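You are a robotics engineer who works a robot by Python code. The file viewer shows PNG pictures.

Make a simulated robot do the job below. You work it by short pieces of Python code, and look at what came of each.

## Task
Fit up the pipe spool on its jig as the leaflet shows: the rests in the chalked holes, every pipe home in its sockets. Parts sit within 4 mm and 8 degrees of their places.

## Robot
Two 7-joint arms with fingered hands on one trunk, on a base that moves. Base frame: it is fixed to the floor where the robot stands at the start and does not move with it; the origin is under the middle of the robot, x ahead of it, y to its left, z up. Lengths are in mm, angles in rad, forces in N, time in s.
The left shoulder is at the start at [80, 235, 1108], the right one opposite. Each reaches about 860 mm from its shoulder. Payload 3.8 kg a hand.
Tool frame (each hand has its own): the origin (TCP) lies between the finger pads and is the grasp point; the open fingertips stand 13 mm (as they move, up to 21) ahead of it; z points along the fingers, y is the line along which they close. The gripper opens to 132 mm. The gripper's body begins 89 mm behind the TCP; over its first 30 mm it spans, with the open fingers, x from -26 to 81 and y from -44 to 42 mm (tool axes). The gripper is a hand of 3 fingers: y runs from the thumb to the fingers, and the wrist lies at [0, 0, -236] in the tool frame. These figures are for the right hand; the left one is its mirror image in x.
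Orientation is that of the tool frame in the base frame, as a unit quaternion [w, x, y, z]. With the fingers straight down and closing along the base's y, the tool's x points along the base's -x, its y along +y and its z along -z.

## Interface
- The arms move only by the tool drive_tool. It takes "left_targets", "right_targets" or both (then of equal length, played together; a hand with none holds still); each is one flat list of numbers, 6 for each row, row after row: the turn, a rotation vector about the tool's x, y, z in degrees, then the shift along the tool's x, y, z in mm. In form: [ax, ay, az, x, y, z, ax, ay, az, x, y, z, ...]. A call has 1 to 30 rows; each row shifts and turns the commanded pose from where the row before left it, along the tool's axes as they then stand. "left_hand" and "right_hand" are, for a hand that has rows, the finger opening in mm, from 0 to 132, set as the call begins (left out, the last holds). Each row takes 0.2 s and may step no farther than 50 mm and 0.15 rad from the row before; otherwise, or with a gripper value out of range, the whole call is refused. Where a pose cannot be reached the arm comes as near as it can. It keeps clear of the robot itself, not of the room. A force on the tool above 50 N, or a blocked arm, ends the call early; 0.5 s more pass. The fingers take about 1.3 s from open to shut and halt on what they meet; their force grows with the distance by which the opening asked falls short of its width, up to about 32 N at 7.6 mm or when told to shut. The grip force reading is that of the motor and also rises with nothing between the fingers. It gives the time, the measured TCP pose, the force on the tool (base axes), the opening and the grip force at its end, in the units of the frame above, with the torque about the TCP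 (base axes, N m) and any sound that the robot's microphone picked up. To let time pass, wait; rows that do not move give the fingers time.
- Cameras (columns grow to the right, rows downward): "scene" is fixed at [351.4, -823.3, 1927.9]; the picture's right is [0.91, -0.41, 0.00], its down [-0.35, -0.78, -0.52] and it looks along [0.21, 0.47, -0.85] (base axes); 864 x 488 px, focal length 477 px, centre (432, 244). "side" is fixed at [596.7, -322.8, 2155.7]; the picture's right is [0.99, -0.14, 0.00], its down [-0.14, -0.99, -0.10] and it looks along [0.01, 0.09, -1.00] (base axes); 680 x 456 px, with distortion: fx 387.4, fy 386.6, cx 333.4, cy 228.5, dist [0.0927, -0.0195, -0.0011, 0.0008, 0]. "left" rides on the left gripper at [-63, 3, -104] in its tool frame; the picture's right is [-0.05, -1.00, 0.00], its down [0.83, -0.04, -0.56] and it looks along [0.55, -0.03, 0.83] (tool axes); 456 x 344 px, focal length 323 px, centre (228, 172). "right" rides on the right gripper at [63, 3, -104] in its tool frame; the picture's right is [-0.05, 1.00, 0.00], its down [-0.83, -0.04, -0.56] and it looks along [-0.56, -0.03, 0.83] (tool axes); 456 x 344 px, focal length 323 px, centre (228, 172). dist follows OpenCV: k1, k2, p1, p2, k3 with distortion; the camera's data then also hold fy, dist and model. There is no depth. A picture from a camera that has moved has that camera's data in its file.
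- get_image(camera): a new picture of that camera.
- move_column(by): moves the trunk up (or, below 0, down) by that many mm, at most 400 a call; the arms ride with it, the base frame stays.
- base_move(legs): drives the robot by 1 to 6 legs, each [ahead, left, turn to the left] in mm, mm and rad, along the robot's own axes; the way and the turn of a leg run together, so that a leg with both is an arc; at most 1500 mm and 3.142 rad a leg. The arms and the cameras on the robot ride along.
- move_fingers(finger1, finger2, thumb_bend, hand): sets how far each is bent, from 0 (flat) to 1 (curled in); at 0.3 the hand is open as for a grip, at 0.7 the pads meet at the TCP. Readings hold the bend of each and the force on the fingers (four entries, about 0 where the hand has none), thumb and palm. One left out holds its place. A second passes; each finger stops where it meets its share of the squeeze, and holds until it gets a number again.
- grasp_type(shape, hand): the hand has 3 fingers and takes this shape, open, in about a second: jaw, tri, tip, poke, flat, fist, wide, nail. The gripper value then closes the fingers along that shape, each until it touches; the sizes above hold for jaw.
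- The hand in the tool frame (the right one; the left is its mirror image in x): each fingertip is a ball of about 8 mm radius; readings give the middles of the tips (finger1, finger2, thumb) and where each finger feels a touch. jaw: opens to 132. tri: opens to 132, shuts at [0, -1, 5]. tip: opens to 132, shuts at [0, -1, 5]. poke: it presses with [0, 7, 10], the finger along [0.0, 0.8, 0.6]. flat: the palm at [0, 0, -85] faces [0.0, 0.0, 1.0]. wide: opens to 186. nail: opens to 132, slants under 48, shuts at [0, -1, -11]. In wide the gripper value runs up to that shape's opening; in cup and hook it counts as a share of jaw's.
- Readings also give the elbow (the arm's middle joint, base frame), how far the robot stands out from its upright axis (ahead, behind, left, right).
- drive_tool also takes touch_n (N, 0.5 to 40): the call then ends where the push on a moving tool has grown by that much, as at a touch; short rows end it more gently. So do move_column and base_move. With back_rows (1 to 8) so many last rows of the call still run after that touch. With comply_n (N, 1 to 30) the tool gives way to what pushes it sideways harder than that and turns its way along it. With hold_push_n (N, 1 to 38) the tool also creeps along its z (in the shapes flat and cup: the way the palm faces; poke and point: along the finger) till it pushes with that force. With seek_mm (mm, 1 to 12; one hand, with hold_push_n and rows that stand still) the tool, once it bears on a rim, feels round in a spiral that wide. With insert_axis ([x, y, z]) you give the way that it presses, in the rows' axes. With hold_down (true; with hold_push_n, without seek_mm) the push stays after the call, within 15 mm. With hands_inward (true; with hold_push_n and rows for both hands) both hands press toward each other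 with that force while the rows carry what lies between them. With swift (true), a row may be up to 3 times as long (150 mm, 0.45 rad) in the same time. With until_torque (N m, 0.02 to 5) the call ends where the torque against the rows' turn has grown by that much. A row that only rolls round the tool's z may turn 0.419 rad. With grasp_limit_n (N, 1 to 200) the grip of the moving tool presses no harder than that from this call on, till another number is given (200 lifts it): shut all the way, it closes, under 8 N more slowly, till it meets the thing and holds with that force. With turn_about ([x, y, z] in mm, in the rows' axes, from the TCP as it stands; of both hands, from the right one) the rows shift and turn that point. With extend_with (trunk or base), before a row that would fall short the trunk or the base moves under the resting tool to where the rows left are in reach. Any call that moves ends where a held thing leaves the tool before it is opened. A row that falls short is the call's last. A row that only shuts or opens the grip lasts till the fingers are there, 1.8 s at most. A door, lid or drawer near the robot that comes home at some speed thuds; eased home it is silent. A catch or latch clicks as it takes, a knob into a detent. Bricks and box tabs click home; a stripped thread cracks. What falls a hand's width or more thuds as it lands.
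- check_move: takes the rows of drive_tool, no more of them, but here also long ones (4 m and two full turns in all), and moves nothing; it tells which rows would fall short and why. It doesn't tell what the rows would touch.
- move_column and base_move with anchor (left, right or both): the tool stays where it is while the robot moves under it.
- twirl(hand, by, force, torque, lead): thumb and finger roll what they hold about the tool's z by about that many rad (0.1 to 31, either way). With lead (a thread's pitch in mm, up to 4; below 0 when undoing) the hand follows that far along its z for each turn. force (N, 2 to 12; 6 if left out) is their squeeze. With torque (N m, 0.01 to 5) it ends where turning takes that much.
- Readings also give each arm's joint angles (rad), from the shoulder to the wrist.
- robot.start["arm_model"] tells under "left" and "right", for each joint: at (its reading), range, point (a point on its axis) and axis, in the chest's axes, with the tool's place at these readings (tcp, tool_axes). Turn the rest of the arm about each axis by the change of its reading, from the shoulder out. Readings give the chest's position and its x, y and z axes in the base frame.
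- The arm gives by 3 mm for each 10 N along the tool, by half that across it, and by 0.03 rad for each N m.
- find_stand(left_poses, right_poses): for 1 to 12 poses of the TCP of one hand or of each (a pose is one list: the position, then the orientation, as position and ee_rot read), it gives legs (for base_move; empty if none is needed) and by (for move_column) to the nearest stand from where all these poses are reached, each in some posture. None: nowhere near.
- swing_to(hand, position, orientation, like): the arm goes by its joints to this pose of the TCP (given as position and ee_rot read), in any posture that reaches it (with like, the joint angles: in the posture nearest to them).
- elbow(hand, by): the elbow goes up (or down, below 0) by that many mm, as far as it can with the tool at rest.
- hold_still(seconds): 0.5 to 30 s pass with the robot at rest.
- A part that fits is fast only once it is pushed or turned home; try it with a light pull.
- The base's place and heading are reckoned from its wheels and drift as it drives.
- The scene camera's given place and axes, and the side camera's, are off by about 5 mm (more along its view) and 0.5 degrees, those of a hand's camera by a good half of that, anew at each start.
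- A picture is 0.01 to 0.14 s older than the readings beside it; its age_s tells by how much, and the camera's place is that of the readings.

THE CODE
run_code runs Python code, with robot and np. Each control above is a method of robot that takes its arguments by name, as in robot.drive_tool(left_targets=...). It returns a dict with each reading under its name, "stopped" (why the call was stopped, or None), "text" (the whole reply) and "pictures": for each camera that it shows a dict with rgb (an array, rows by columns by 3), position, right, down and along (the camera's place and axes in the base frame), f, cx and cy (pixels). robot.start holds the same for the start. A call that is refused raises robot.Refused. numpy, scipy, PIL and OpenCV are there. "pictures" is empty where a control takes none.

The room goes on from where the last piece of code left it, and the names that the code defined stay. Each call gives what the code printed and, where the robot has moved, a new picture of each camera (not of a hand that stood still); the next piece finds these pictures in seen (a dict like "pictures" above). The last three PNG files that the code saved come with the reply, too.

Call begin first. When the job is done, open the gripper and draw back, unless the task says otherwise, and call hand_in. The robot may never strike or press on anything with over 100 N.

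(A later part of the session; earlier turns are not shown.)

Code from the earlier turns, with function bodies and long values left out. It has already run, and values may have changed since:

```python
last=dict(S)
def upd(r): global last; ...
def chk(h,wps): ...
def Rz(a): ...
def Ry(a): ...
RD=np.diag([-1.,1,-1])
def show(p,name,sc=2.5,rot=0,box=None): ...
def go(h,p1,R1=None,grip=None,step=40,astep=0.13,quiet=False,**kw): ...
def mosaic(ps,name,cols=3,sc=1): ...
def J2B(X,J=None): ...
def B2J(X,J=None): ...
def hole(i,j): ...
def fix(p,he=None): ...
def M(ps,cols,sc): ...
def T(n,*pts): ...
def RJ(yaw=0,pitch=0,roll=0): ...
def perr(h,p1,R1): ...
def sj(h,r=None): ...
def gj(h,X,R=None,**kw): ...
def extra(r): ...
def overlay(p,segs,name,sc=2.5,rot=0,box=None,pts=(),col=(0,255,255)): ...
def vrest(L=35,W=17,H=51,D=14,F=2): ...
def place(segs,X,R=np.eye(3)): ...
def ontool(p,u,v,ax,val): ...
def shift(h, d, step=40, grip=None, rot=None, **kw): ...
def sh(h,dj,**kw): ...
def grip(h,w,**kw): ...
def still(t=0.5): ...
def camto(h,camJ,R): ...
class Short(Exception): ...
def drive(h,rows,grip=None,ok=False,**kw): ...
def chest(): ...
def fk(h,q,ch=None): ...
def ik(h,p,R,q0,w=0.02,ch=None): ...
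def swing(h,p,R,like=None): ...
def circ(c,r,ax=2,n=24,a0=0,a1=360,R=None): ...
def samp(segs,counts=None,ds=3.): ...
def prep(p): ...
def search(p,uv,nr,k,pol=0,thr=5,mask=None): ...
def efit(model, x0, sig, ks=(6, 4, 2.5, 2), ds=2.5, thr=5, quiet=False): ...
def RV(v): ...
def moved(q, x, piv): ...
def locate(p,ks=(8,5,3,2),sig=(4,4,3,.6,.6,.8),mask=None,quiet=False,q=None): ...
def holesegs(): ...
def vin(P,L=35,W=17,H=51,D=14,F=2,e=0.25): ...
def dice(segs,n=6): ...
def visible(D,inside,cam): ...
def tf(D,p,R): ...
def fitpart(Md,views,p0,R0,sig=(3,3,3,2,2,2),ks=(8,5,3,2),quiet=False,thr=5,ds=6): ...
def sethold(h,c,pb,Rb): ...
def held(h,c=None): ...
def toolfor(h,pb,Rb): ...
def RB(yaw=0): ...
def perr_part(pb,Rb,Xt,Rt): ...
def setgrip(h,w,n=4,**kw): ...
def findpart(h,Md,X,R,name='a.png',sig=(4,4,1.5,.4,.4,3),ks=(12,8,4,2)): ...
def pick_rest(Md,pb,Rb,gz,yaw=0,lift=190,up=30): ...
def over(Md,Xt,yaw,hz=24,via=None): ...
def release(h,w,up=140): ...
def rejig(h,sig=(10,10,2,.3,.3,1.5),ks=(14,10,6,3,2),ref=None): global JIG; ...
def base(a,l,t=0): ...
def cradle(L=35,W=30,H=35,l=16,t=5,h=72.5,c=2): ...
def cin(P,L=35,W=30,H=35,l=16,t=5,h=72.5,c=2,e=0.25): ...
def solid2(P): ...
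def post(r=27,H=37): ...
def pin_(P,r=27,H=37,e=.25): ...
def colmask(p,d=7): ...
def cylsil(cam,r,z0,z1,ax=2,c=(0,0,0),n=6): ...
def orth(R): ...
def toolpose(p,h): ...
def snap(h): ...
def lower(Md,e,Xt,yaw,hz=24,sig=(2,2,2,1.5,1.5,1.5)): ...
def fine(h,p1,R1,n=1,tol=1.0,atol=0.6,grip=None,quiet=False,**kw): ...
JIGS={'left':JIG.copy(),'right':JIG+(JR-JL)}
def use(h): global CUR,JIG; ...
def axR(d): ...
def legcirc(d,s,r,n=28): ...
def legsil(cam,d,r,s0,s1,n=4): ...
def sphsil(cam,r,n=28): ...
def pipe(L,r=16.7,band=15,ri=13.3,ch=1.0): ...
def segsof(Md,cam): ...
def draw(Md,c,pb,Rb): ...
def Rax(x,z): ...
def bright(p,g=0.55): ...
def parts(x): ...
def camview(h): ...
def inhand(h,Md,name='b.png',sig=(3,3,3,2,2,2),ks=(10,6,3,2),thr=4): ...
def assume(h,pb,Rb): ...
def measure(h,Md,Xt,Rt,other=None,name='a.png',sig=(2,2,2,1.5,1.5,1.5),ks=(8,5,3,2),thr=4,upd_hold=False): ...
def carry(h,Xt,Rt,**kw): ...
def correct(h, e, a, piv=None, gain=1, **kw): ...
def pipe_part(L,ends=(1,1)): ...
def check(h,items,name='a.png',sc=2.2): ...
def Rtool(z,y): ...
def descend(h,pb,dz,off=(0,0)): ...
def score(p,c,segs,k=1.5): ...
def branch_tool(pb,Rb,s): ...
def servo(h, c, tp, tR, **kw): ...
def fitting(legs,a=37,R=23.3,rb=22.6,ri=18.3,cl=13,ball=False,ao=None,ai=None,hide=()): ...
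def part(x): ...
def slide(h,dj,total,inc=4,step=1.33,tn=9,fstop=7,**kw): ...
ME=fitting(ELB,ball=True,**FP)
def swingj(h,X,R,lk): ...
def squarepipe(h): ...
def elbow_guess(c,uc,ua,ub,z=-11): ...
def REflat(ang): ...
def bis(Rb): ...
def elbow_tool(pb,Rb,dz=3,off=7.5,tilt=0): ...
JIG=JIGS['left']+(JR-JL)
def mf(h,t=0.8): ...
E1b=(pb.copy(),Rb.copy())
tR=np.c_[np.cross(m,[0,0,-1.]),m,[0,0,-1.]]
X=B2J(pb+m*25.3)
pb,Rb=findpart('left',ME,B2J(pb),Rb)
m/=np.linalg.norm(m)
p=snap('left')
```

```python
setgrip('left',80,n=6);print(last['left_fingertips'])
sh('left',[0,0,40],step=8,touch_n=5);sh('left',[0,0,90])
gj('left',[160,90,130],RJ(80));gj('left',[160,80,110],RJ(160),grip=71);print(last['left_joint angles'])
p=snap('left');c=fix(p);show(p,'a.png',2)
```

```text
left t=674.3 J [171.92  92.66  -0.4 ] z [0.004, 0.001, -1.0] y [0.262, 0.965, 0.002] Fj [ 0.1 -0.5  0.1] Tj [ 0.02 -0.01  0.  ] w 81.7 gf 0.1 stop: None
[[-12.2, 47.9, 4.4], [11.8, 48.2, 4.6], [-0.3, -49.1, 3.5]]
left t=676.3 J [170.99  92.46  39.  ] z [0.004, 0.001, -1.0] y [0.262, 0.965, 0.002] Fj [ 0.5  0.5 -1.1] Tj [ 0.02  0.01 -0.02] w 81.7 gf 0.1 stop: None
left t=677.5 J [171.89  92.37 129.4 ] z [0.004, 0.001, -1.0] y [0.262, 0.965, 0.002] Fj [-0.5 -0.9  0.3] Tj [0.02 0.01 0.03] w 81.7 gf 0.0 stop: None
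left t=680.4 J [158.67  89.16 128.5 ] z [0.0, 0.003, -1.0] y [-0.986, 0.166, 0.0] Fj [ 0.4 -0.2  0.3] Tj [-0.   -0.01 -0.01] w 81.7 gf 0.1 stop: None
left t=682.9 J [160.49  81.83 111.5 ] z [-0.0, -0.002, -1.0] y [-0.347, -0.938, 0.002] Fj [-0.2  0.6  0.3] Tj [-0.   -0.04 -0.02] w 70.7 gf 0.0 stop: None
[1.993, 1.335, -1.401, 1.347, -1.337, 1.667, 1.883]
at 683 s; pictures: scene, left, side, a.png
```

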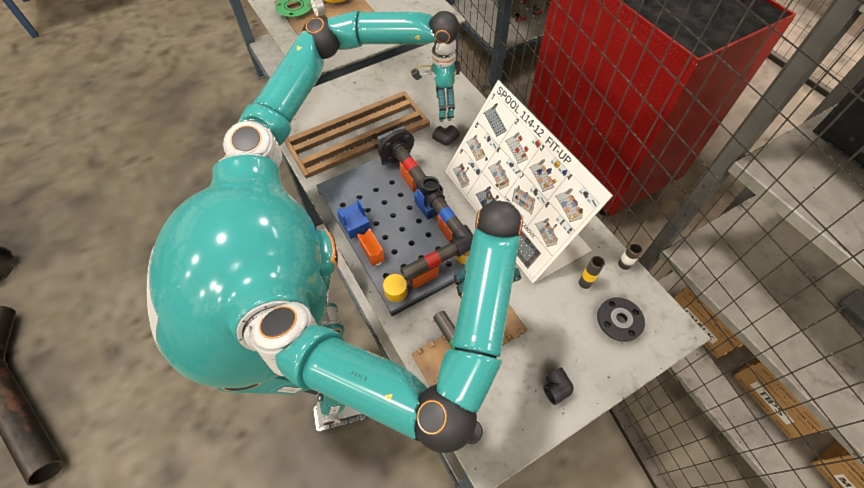

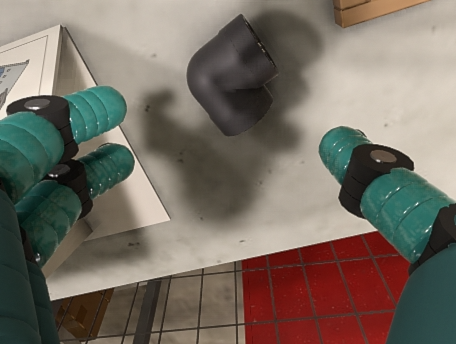

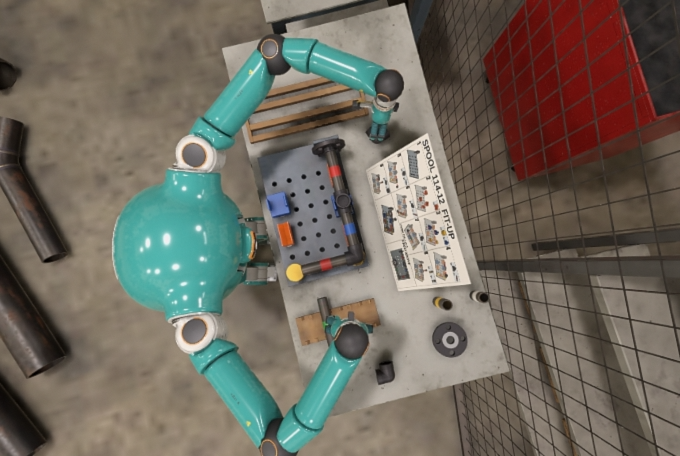

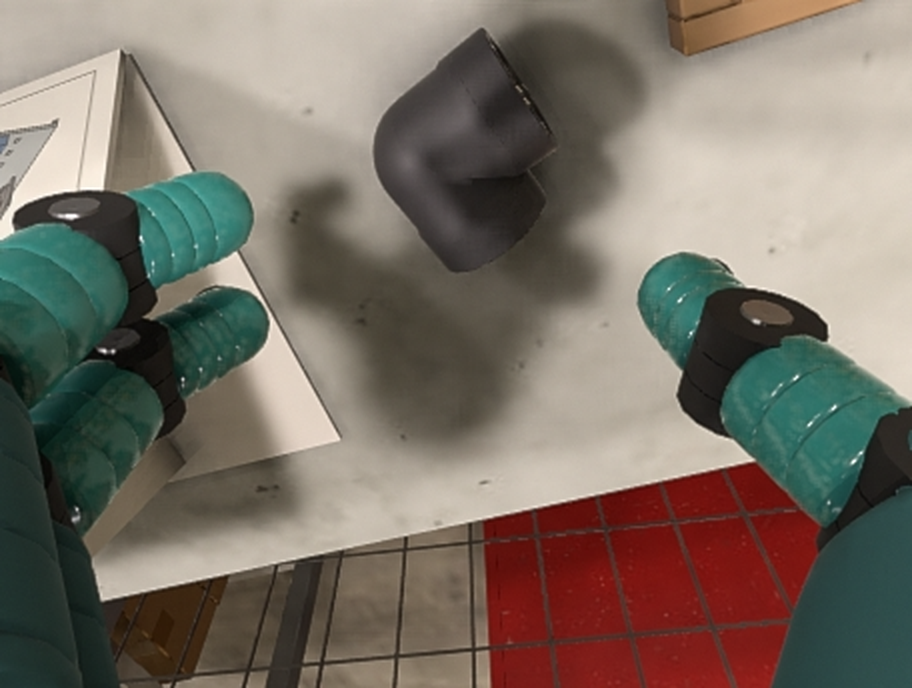

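```python
C,ang=elbow_guess(c,(214,76),(258,48),(248,110))
pb,Rb=findpart('left',ME,C,REflat(ang),sig=(5,5,1.5,.4,.4,8));print(bis(Rb))
tp,tR=elbow_tool(pb,Rb);X=B2J(tp);print(X,[B2J(tp+tR@np.array([x,72,-46])) for x in(-23,23)],B2J(tp+tR@np.array([-81,0,-104])))
gj('left',[X[0],X[1],45],tR,step=20,touch_n=5)
pb,Rb=findpart('left',ME,B2J(pb),Rb,name='b.png');print(bis(Rb))
```

```text
[166.55  70.42 -11.  ] [-9.1  34.29  0.  ] [31.83 16.16  0.  ] 65.89027926880608
  fit n=89 med|e|=0.37 inl=0.75 [ 0.32 -0.23  0.24 -0.02 -0.02  0.53]
  found [167.22  73.33  -8.87] [-89.59 -15.38  15.14]
64.42069195225105
[170.46  80.09  -5.87] [array([118.63,  25.08,  40.13]), array([160.12,   5.22,  40.13])] [ 97.4  115.06  98.13]
left t=685.9 J [170.06  81.    44.  ] z [-0.002, -0.001, -1.0] y [-0.429, -0.903, 0.002] Fj [ 0.6  0.2 -0.2] Tj [-0.02 -0.02  0.02] w 70.7 gf 0.1 stop: None
  fit n=95 med|e|=0.41 inl=0.80 [ 0.08  0.08  0.06 -0.06 -0.03  0.27]
  found [168.34  72.4   -9.26] [-90.44 -15.05  14.62]
63.839687281094314
at 686 s; pictures: scene, left, side, a.png, b.png
```

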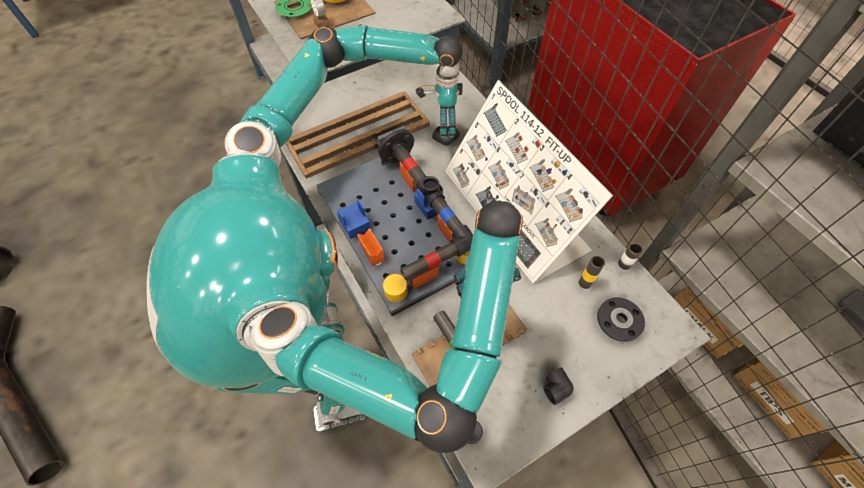

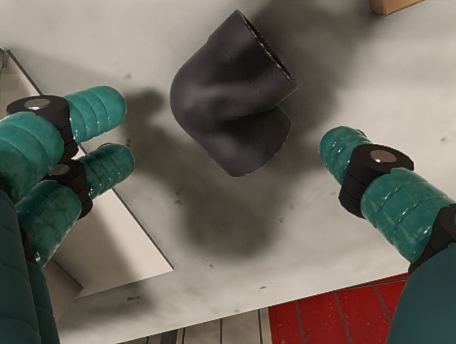

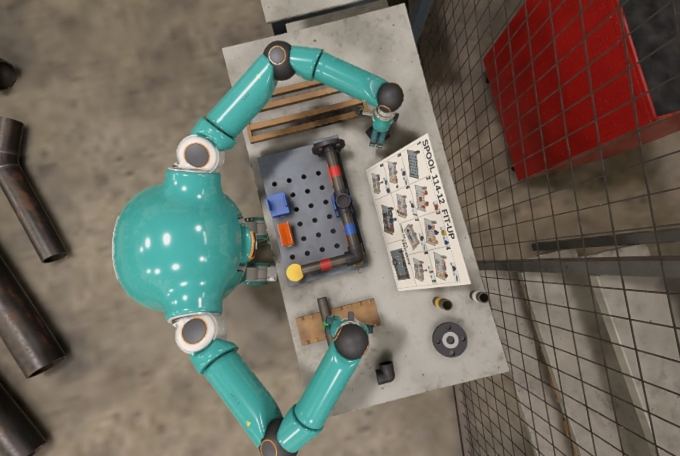

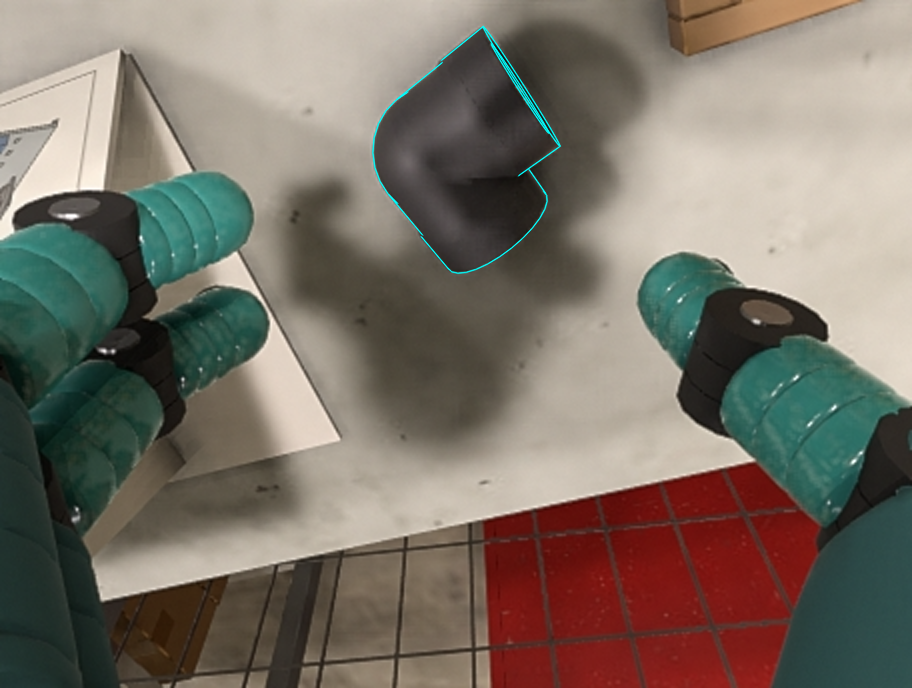

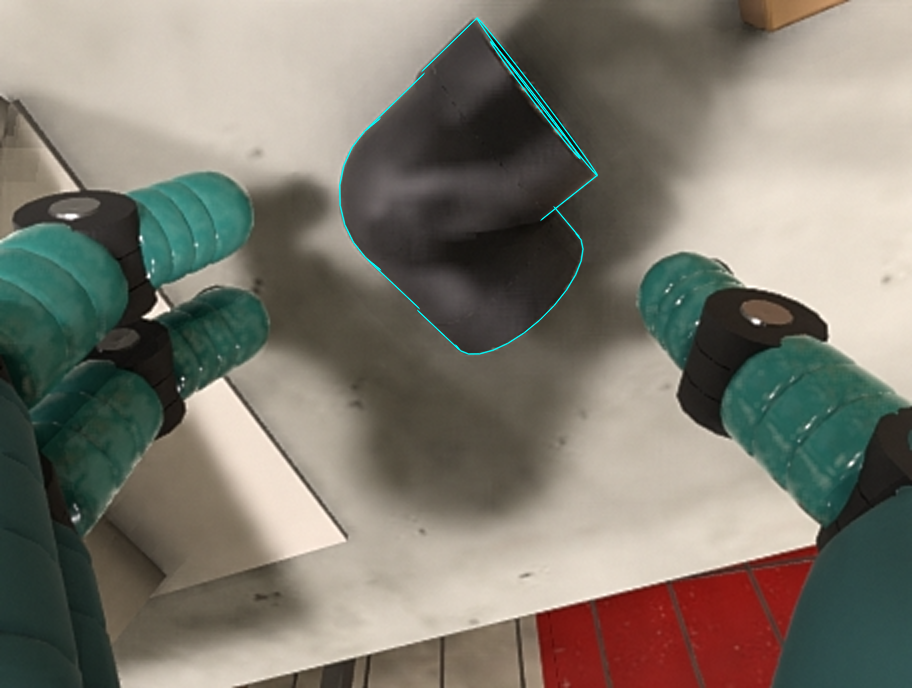

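```python
tp,tR=elbow_tool(pb,Rb,dz=2.3)
descend('left',tp,0);grip('left',0);assume('left',pb,Rb)
sh('left',[0,0,30],step=10);sh('left',[-10,10,110])
inhand('left',ME);print(last['left_fingertips'],last['left_finger forces'])
```

```text
left t=686.4 J [173.33  78.63  43.5 ] z [-0.002, -0.001, -1.0] y [-0.429, -0.903, 0.002] Fj [ 0.7  0.4 -0.4] Tj [-0.01 -0.01  0.01] w 70.7 gf 0.1 stop: None
left t=689.1 J [172.29  80.25  -7.4 ] z [-0.002, -0.001, -1.0] y [-0.429, -0.903, 0.002] Fj [ 0.2 -0.2  0.5] Tj [-0.01 -0.03  0.02] w 70.7 gf 0.0 stop: None
left t=690.6 J [172.17  79.06  -7.5 ] z [-0.004, 0.001, -1.0] y [-0.43, -0.903, 0.001] Fj [-0.6 -0.4  0.4] Tj [-0.05  0.03 -0.01] w 49.1 gf 31.8 stop: None
   tips [[-11.8, 29.0, 5.1], [12.1, 31.1, 4.7], [-0.1, -35.3, 4.3]] [8.6, 9.9, 0.0, 0.0, 18.2, 0.0]
left t=691.6 J [171.    79.49  22.2 ] z [-0.004, 0.001, -1.0] y [-0.427, -0.904, 0.001] Fj [-0.6 -0.3 -5. ] Tj [-0.01  0.   -0.02] w 48.3 gf 31.9 stop: None
left t=692.7 J [162.63  88.54 132.5 ] z [-0.001, -0.002, -1.0] y [-0.429, -0.903, 0.002] Fj [-0.3  0.2 -4.4] Tj [ 0.02  0.01 -0.02] w 48.3 gf 31.9 stop: None
  fit n=57 med|e|=0.47 inl=0.74 [-0.17  0.18  0.55  0.56  0.11  0.29]
  in hand [-1.18  7.34 -1.13] [[0.708, 0.036, -0.705], [-0.706, 0.037, -0.707], [0.001, 0.999, 0.052]]
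[[-11.8, 29.0, 5.1], [12.1, 31.1, 4.7], [0.5, -34.2, 2.9]] [15.5, 15.8, 0.0, 0.0, 32.0, 0.0]
at 693 s; pictures: scene, left, side, b.png
```

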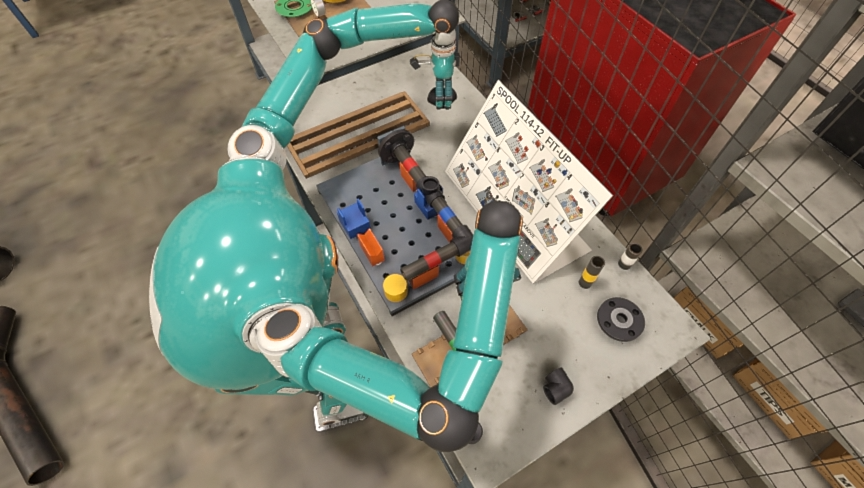

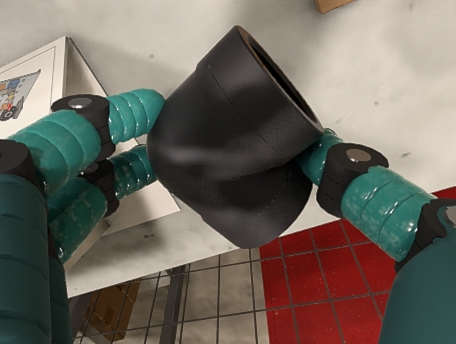

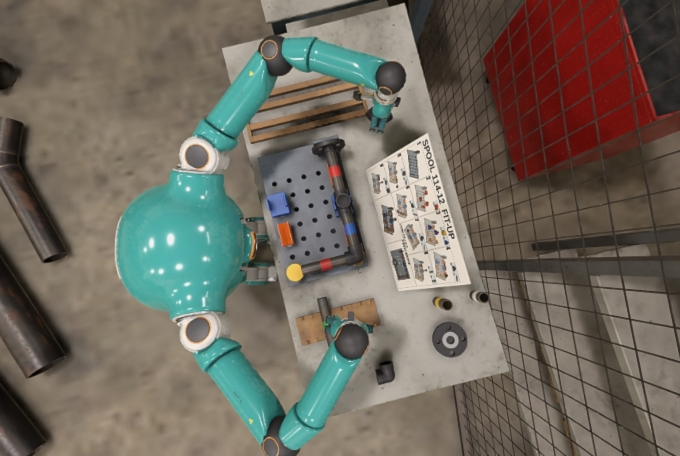

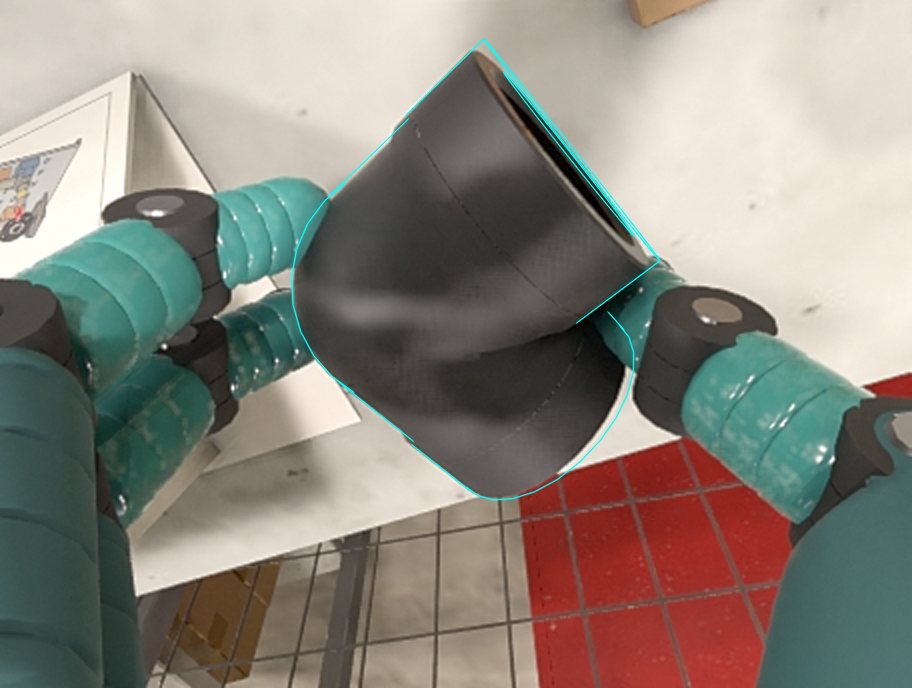

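```python
inhand('left',ME,sig=(4,4,4,8,8,8),ks=(14,10,6,3));inhand('left',ME,sig=(4,4,4,8,8,8),ks=(8,5,3,2))
gj('left',[110,60,195],RJ(150));print(last['left_joint angles'])
base(-125,0)
sj('left');sj('right');print(last['left_joint angles'],last['right_joint angles'])
```

```text
fit n=73 med|e|=0.70 inl=0.55 [-0.21  0.14  0.44 -0.67 -0.03 -0.27]
  in hand [-1.14  7.36 -1.26] [[0.715, 0.036, -0.699], [-0.699, 0.071, -0.711], [0.024, 0.997, 0.076]]
  fit n=58 med|e|=0.43 inl=0.76 [-0.28  0.08  0.23 -0.88 -0.36 -0.26]
  in hand [-1.36  7.47 -1.26] [[0.716, 0.041, -0.696], [-0.697, 0.074, -0.713], [0.022, 0.996, 0.081]]
left t=695.2 J [109.12  61.52 194.8 ] z [0.006, 0.0, -1.0] y [-0.501, -0.866, -0.003] Fj [ 0.4  0.2 -4.9] Tj [0.01 0.03 0.01] w 48.0 gf 32.3 stop: None
[2.19, 1.4, -1.337, 1.477, -1.257, 1.862, 1.862]
[]
base [64.8, -198.5, -0.094] None
left t=697.0 J [-12.52  88.21 193.7 ] z [0.004, -0.001, -1.0] y [-0.503, -0.865, -0.001] Fj [-0.  -0.1 -4.2] Tj [ 0.01 -0.01  0.  ] w 48.0 gf 32.1 stop: None
right t=697.0 J [-197.74 -447.93  182.1 ] z [0.0, -0.004, -1.0] y [-0.944, 0.329, -0.002] Fj [ 0.5 -0.1  0.5] Tj [ 0.03 -0.   -0.04] w 45.6 gf 0.0 stop: None
[2.19, 1.4, -1.337, 1.475, -1.255, 1.862, 1.861] [2.066, 1.37, -1.082, 1.848, 1.96, -1.874, -1.97]
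at 697 s; pictures: scene, right, left, side, b.png
```

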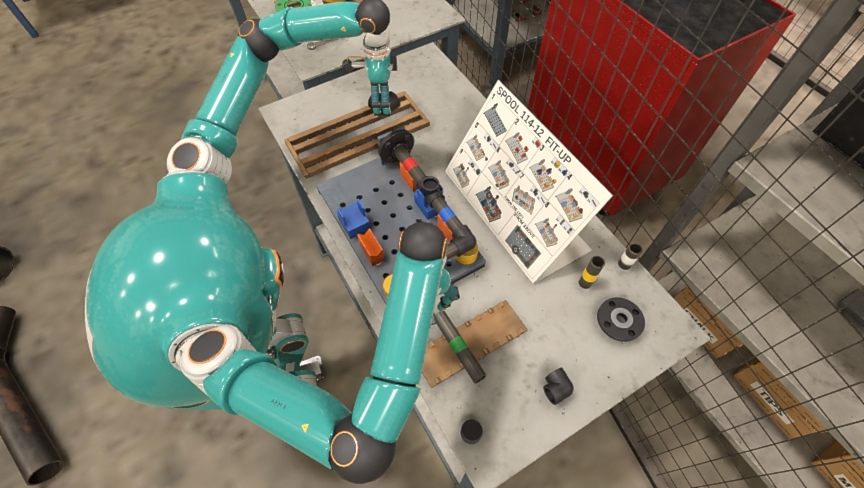

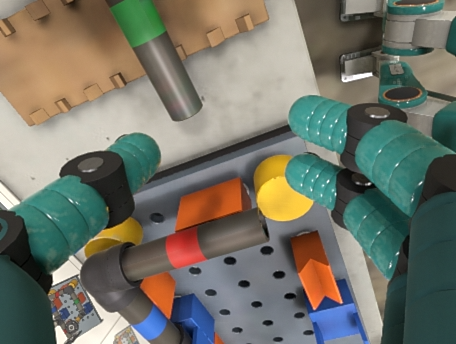

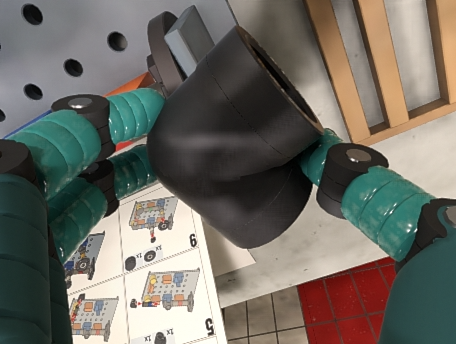

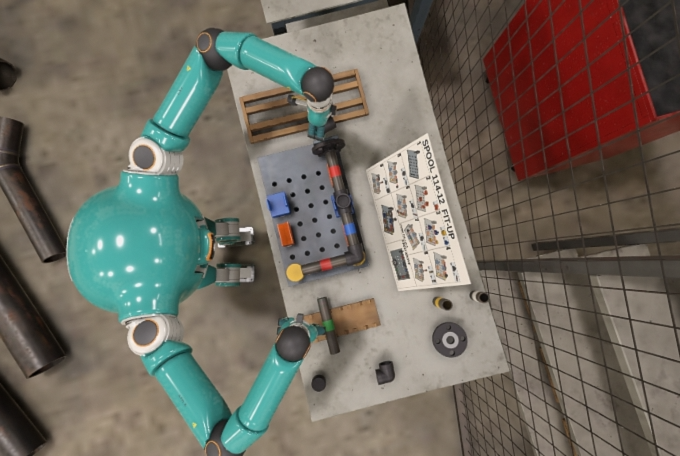

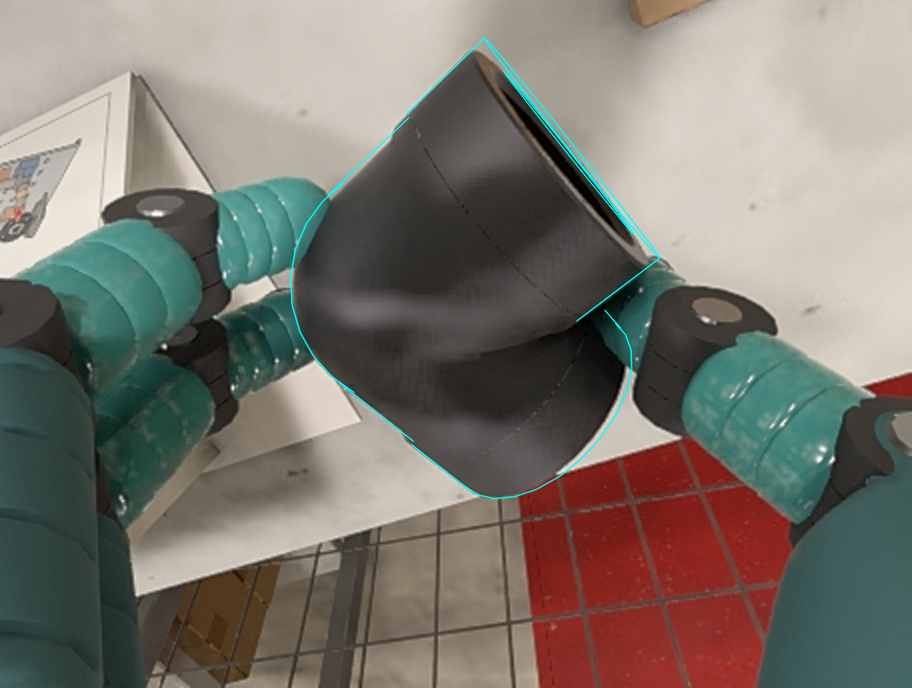

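```python
use('right');J0=JIG.copy()
gj('right',[-110,-350,185],RJ(70),grip=132);rejig('right');rejig('right',ks=(6,3,2))
dJ=JIG-J0;print(dJ)
JIGS['left']=JIGS['left']+dJ
Ro=Rz(JIG[3]+100)@Ry(-40)@RD
gj('right',[-150,-430,170],RJ(95,0))
go('right',camto('right',[-170,-545,140],Ro),Ro,quiet=True);sj('right');print(last['right_joint angles'])
use('left')
gj('left',[-70,-60,185],RJ(140));rejig('left');rejig('left',ks=(6,3,2));print(last['left_joint angles'])
```

```text
right t=698.4 J [-112.52 -349.45  185.55] z [-0.001, 0.002, -1.0] y [-0.941, 0.339, 0.002] Fj [ 0.4 -0.5  0.7] Tj [-0.02  0.03 -0.01] w 131.5 gf 0.1 stop: None
  fit n=276 med|e|=0.46 inl=0.97 [ 0.15 -1.51  1.06  0.09  0.02  0.01]
JIG [635.96 -11.98 892.65   7.21] -> [635.86 -10.48 892.65   7.21] holes 18
  fit n=276 med|e|=0.30 inl=0.98 [-0.15 -0.01  0.98  0.09  0.02 -0.03]
JIG [635.86 -10.48 892.65   7.21] -> [635.84 -10.44 892.65   7.23] holes 18
[-0.12  1.55  0.    0.02]
right t=700.7 J [-153.27 -430.59  167.45] z [0.004, 0.001, -1.0] y [-0.996, -0.086, -0.004] Fj [ 0.6 -0.6  0.2] Tj [ 0.03 -0.   -0.02] w 131.5 gf 0.2 stop: None
right t=702.3 J [-185.94 -431.49  103.65] z [-0.108, 0.633, -0.767] y [-0.985, -0.171, -0.003] Fj [-0.1  1.1  0.1] Tj [-0.01  0.03 -0.01] w 131.5 gf 0.1 stop: None
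[1.599, 1.44, -0.962, 1.635, 2.347, -1.539, -2.908]
left t=703.7 J [-70.37 -58.46 184.8 ] z [0.001, 0.002, -1.0] y [-0.643, -0.766, -0.002] Fj [ 0.3  0.2 -5.4] Tj [ 0.    0.04 -0.02] w 47.6 gf 32.0 stop: None
  fit n=105 med|e|=0.25 inl=0.94 [ 2.17  3.25  0.22  0.01 -0.02  0.04]
JIG [640.68  -9.11 895.7    6.17] -> [638.56 -12.4  895.7    6.13] holes 13
  fit n=102 med|e|=0.25 inl=0.95 [ 0.02 -0.07  0.19  0.02 -0.02  0.01]
JIG [638.56 -12.4  895.7    6.13] -> [638.56 -12.34 895.7    6.12] holes 12
[2.234, 1.155, -1.285, 1.634, -1.189, 1.805, 2.11]
at 705 s; pictures: scene, right, left, side, c.png
```

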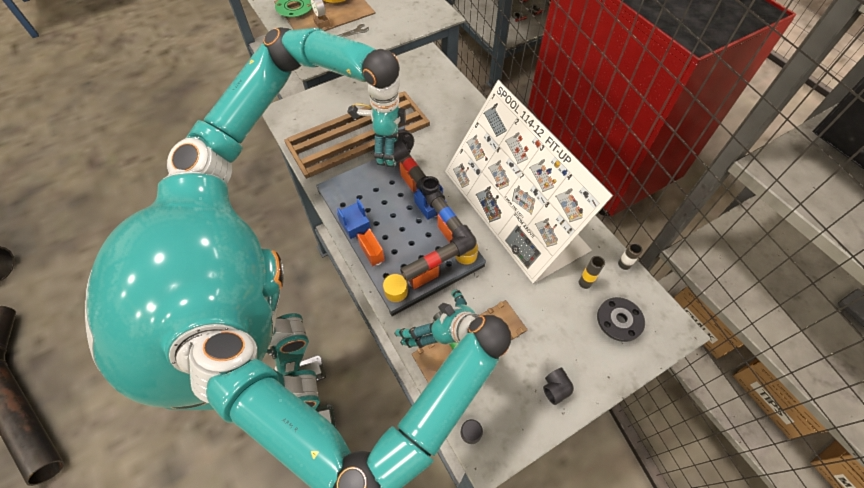

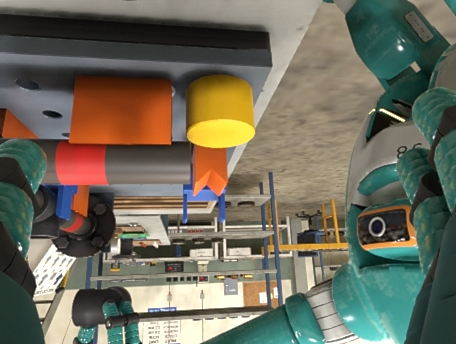

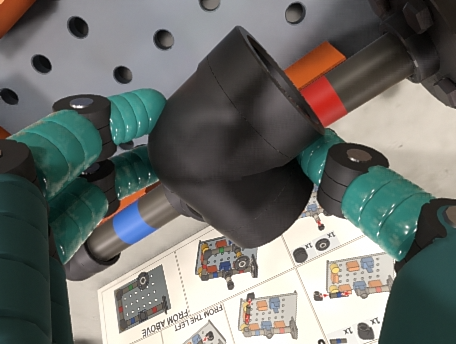

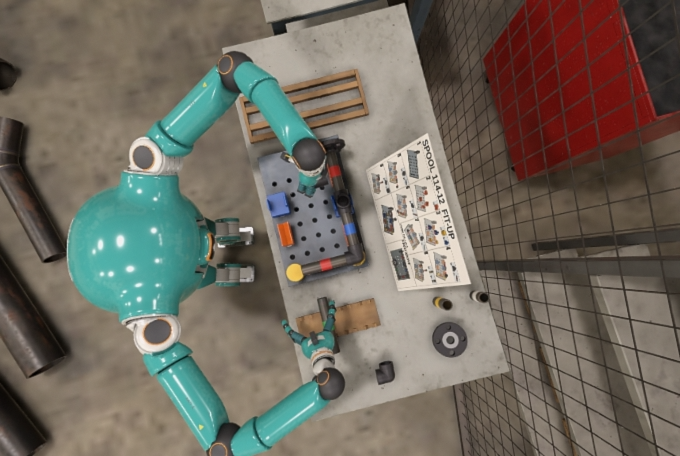

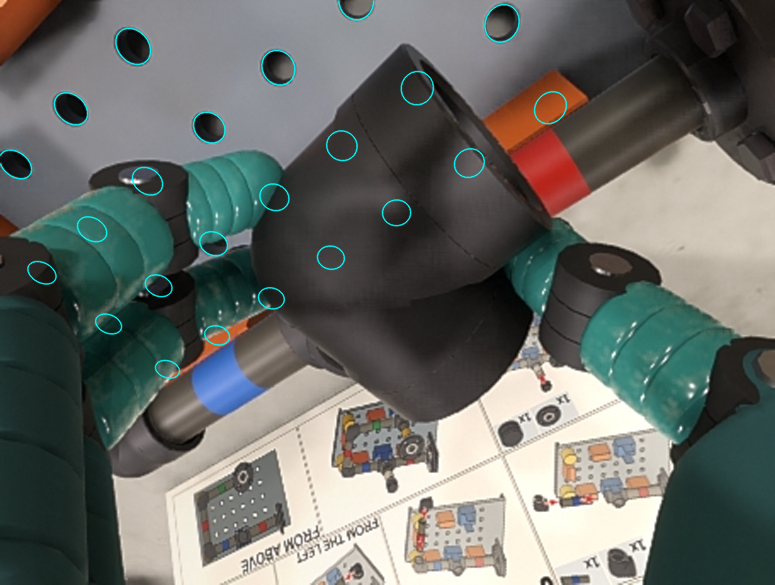

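```python
def multifit(h,Md,starts,ks=(8,5,3,2),sig=(3,3,3,5,5,5)):
    still();p,c=camview(h);p0,R0=held(h,c);res=[]
    for dz,rv in starts:
        pb,Rb,segs=fitpart(Md,[(p,c)],p0+c['tR']@np.array(dz,float),RV(c['tR']@np.array(rv,float))@R0,sig=sig,ks=ks,thr=4)
        print('    ',c['tR'].T@(pb-c['tp']),np.round(c['tR'].T@Rb,3)[2]);res.append((pb,Rb,segs))
    return p,c,res
p,c,res=multifit('left',ME,[([0,0,3],[0,0,0]),([2,0,3],[-6,0,0]),([2,0,3],[6,0,0]),([2,0,3],[0,6,0]),([2,0,3],[0,-6,0])])
mosaic([overlay(bright(c,.6),r[2][0],None,2,box=(120,0,360,270)) for r in res],'a.png',cols=3)
tp,tR=toolfor('left',J2B([-224,-300,125]),REflat(45));chk('left',[(J2B([-150,-200,170]),tR),(tp,tR)])
```

```text
fit n=53 med|e|=0.50 inl=0.81 [-0.29 -0.06 -0.09  0.9  -1.14 -0.32]
     [-0.93  7.47  0.21] [0.   1.   0.06]
  fit n=50 med|e|=0.36 inl=0.78 [ 0.07  0.04 -0.52  0.53 -2.25  0.69]
     [0.81 7.51 1.84] [-0.03  0.99  0.12]
  fit n=66 med|e|=0.56 inl=0.76 [ 0.25 -0.18 -0.32 -0.61 -0.49  0.55]
     [0.9  7.47 2.04] [-0.05  1.    0.01]
  fit n=50 med|e|=0.45 inl=0.72 [ 0.18 -0.09 -0.1  -0.31  0.06  0.04]
     [0.97 7.47 1.93] [-0.03  0.99  0.12]
  fit n=66 med|e|=0.40 inl=0.76 [ 0.3  -0.2  -0.44 -0.45 -1.    0.35]
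     [0.6  7.68 1.19] [-0.01  1.    0.01]
every row is in reach
left fingertips at the last pose, as now bent (base frame): [[426.0, -344.0, 1013.0], [443.0, -362.0, 1012.0], [474.0, -304.0, 1020.0]]
at 705 s; pictures: scene, side, a.png
```

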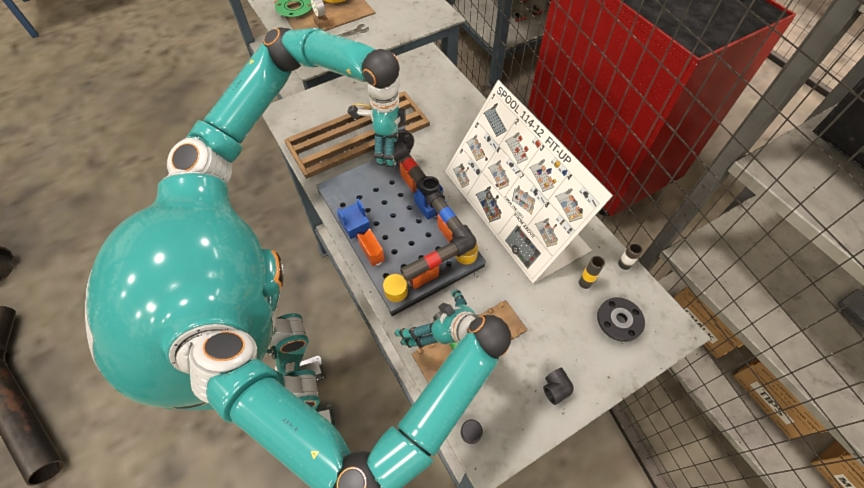

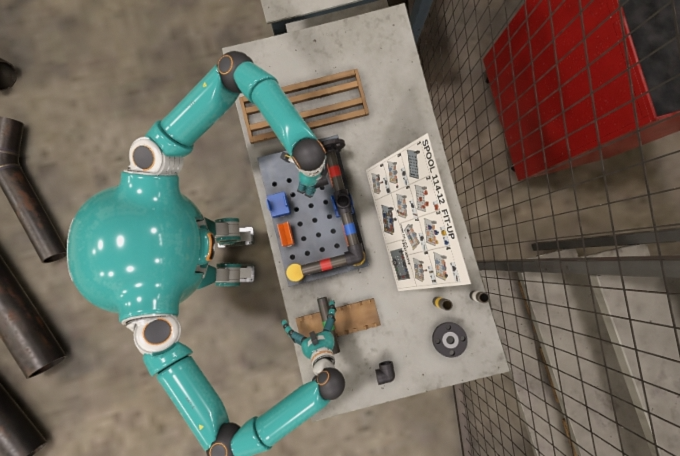

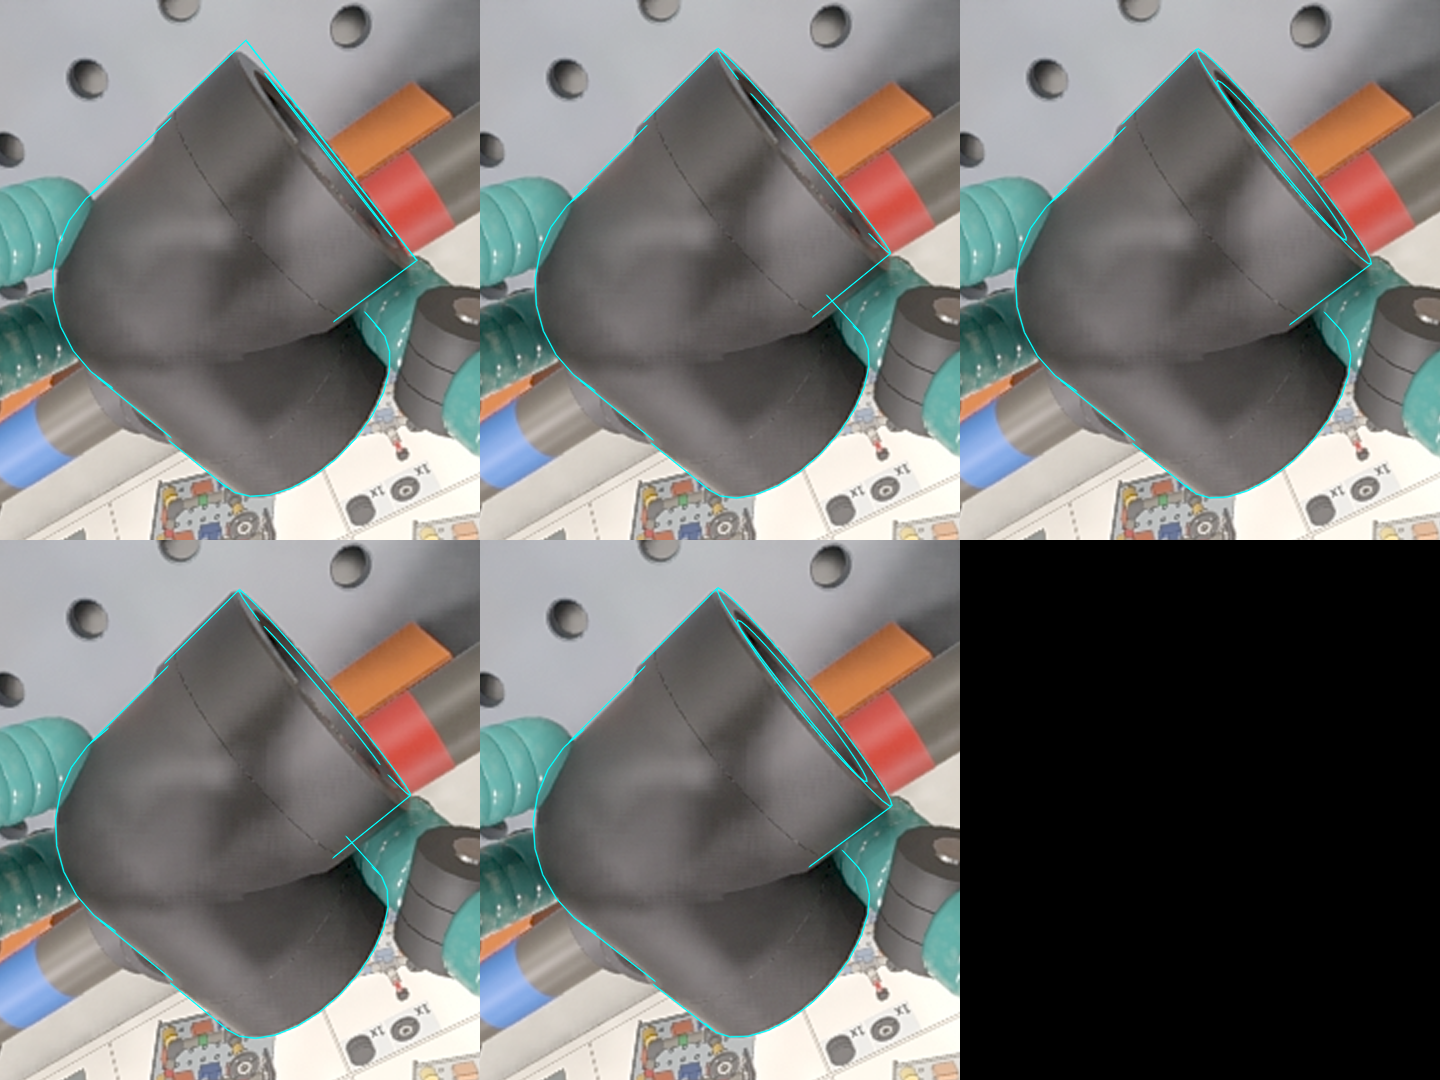

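```python
sethold('left',c,res[2][0],res[2][1])
tp,tR=toolfor('left',J2B([-226,-300,110]),REflat(45))
gj('left',[-150,-200,170],tR);go('left',tp,tR,quiet=True,step=25,touch_n=8);sj('left');print(last['left_joint angles'])
p,c,res=multifit('left',ME,[([0,0,0],[0,0,0]),([0,0,0],[4,0,0]),([0,0,0],[0,-4,0]),([0,0,0],[3,-3,0]),([0,0,0],[-3,-6,0]),([0,0,0],[6,3,0])],ks=(6,4,3,2))
mosaic([overlay(bright(c,.6),r[2][0],None,2,box=(120,0,360,270)) for r in res],'a.png',cols=3)
po=snap('right');show(bright(po,.7),'b.png',2.5,180)
```

```text
in hand [0.9  7.47 2.04] [[0.691, 0.042, -0.721], [-0.721, -0.027, -0.692], [-0.049, 0.999, 0.012]]
left t=706.7 J [-151.97 -201.2   172.2 ] z [-0.046, 0.011, -0.999] y [-0.725, -0.688, 0.025] Fj [ 0.2 -0.  -3.2] Tj [0.   0.01 0.02] w 47.6 gf 32.0 stop: None
left t=712.4 J [-219.82 -293.7   110.1 ] z [-0.051, 0.014, -0.999] y [-0.72, -0.693, 0.027] Fj [ 0.7  0.2 -4.3] Tj [-0.02  0.   -0.01] w 47.6 gf 32.2 stop: None
[2.316, 0.511, -1.34, 1.571, -1.166, 1.587, 2.539]
  fit n=73 med|e|=0.41 inl=0.85 [ 0.06 -0.12 -0.09 -0.49  0.16 -0.07]
     [0.85 7.41 1.52] [-0.01  1.    0.02]
  fit n=74 med|e|=0.41 inl=0.81 [ 0.   -0.06 -0.02 -0.55  0.46 -0.23]
     [0.88 7.4  1.62] [-0.01  1.    0.02]
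  fit n=74 med|e|=0.42 inl=0.80 [ 0.03 -0.06 -0.07 -0.64  0.27 -0.21]
     [0.85 7.4  1.55] [-0.01  1.    0.02]
  fit n=73 med|e|=0.45 inl=0.82 [-0.04 -0.04 -0.03 -0.59  0.36 -0.25]
     [0.91 7.4  1.68] [-0.02  1.    0.02]
  fit n=73 med|e|=0.43 inl=0.79 [ 0.08 -0.06 -0.22 -0.57 -0.2  -0.2 ]
     [0.83 7.43 1.52] [-0.01  1.    0.02]
  fit n=72 med|e|=0.47 inl=0.82 [ 0.09 -0.05  0.12 -0.66  1.03 -0.25]
     [0.93 7.37 1.63] [-0.02  1.    0.02]
at 713 s; pictures: scene, left, side, a.png, b.png
```

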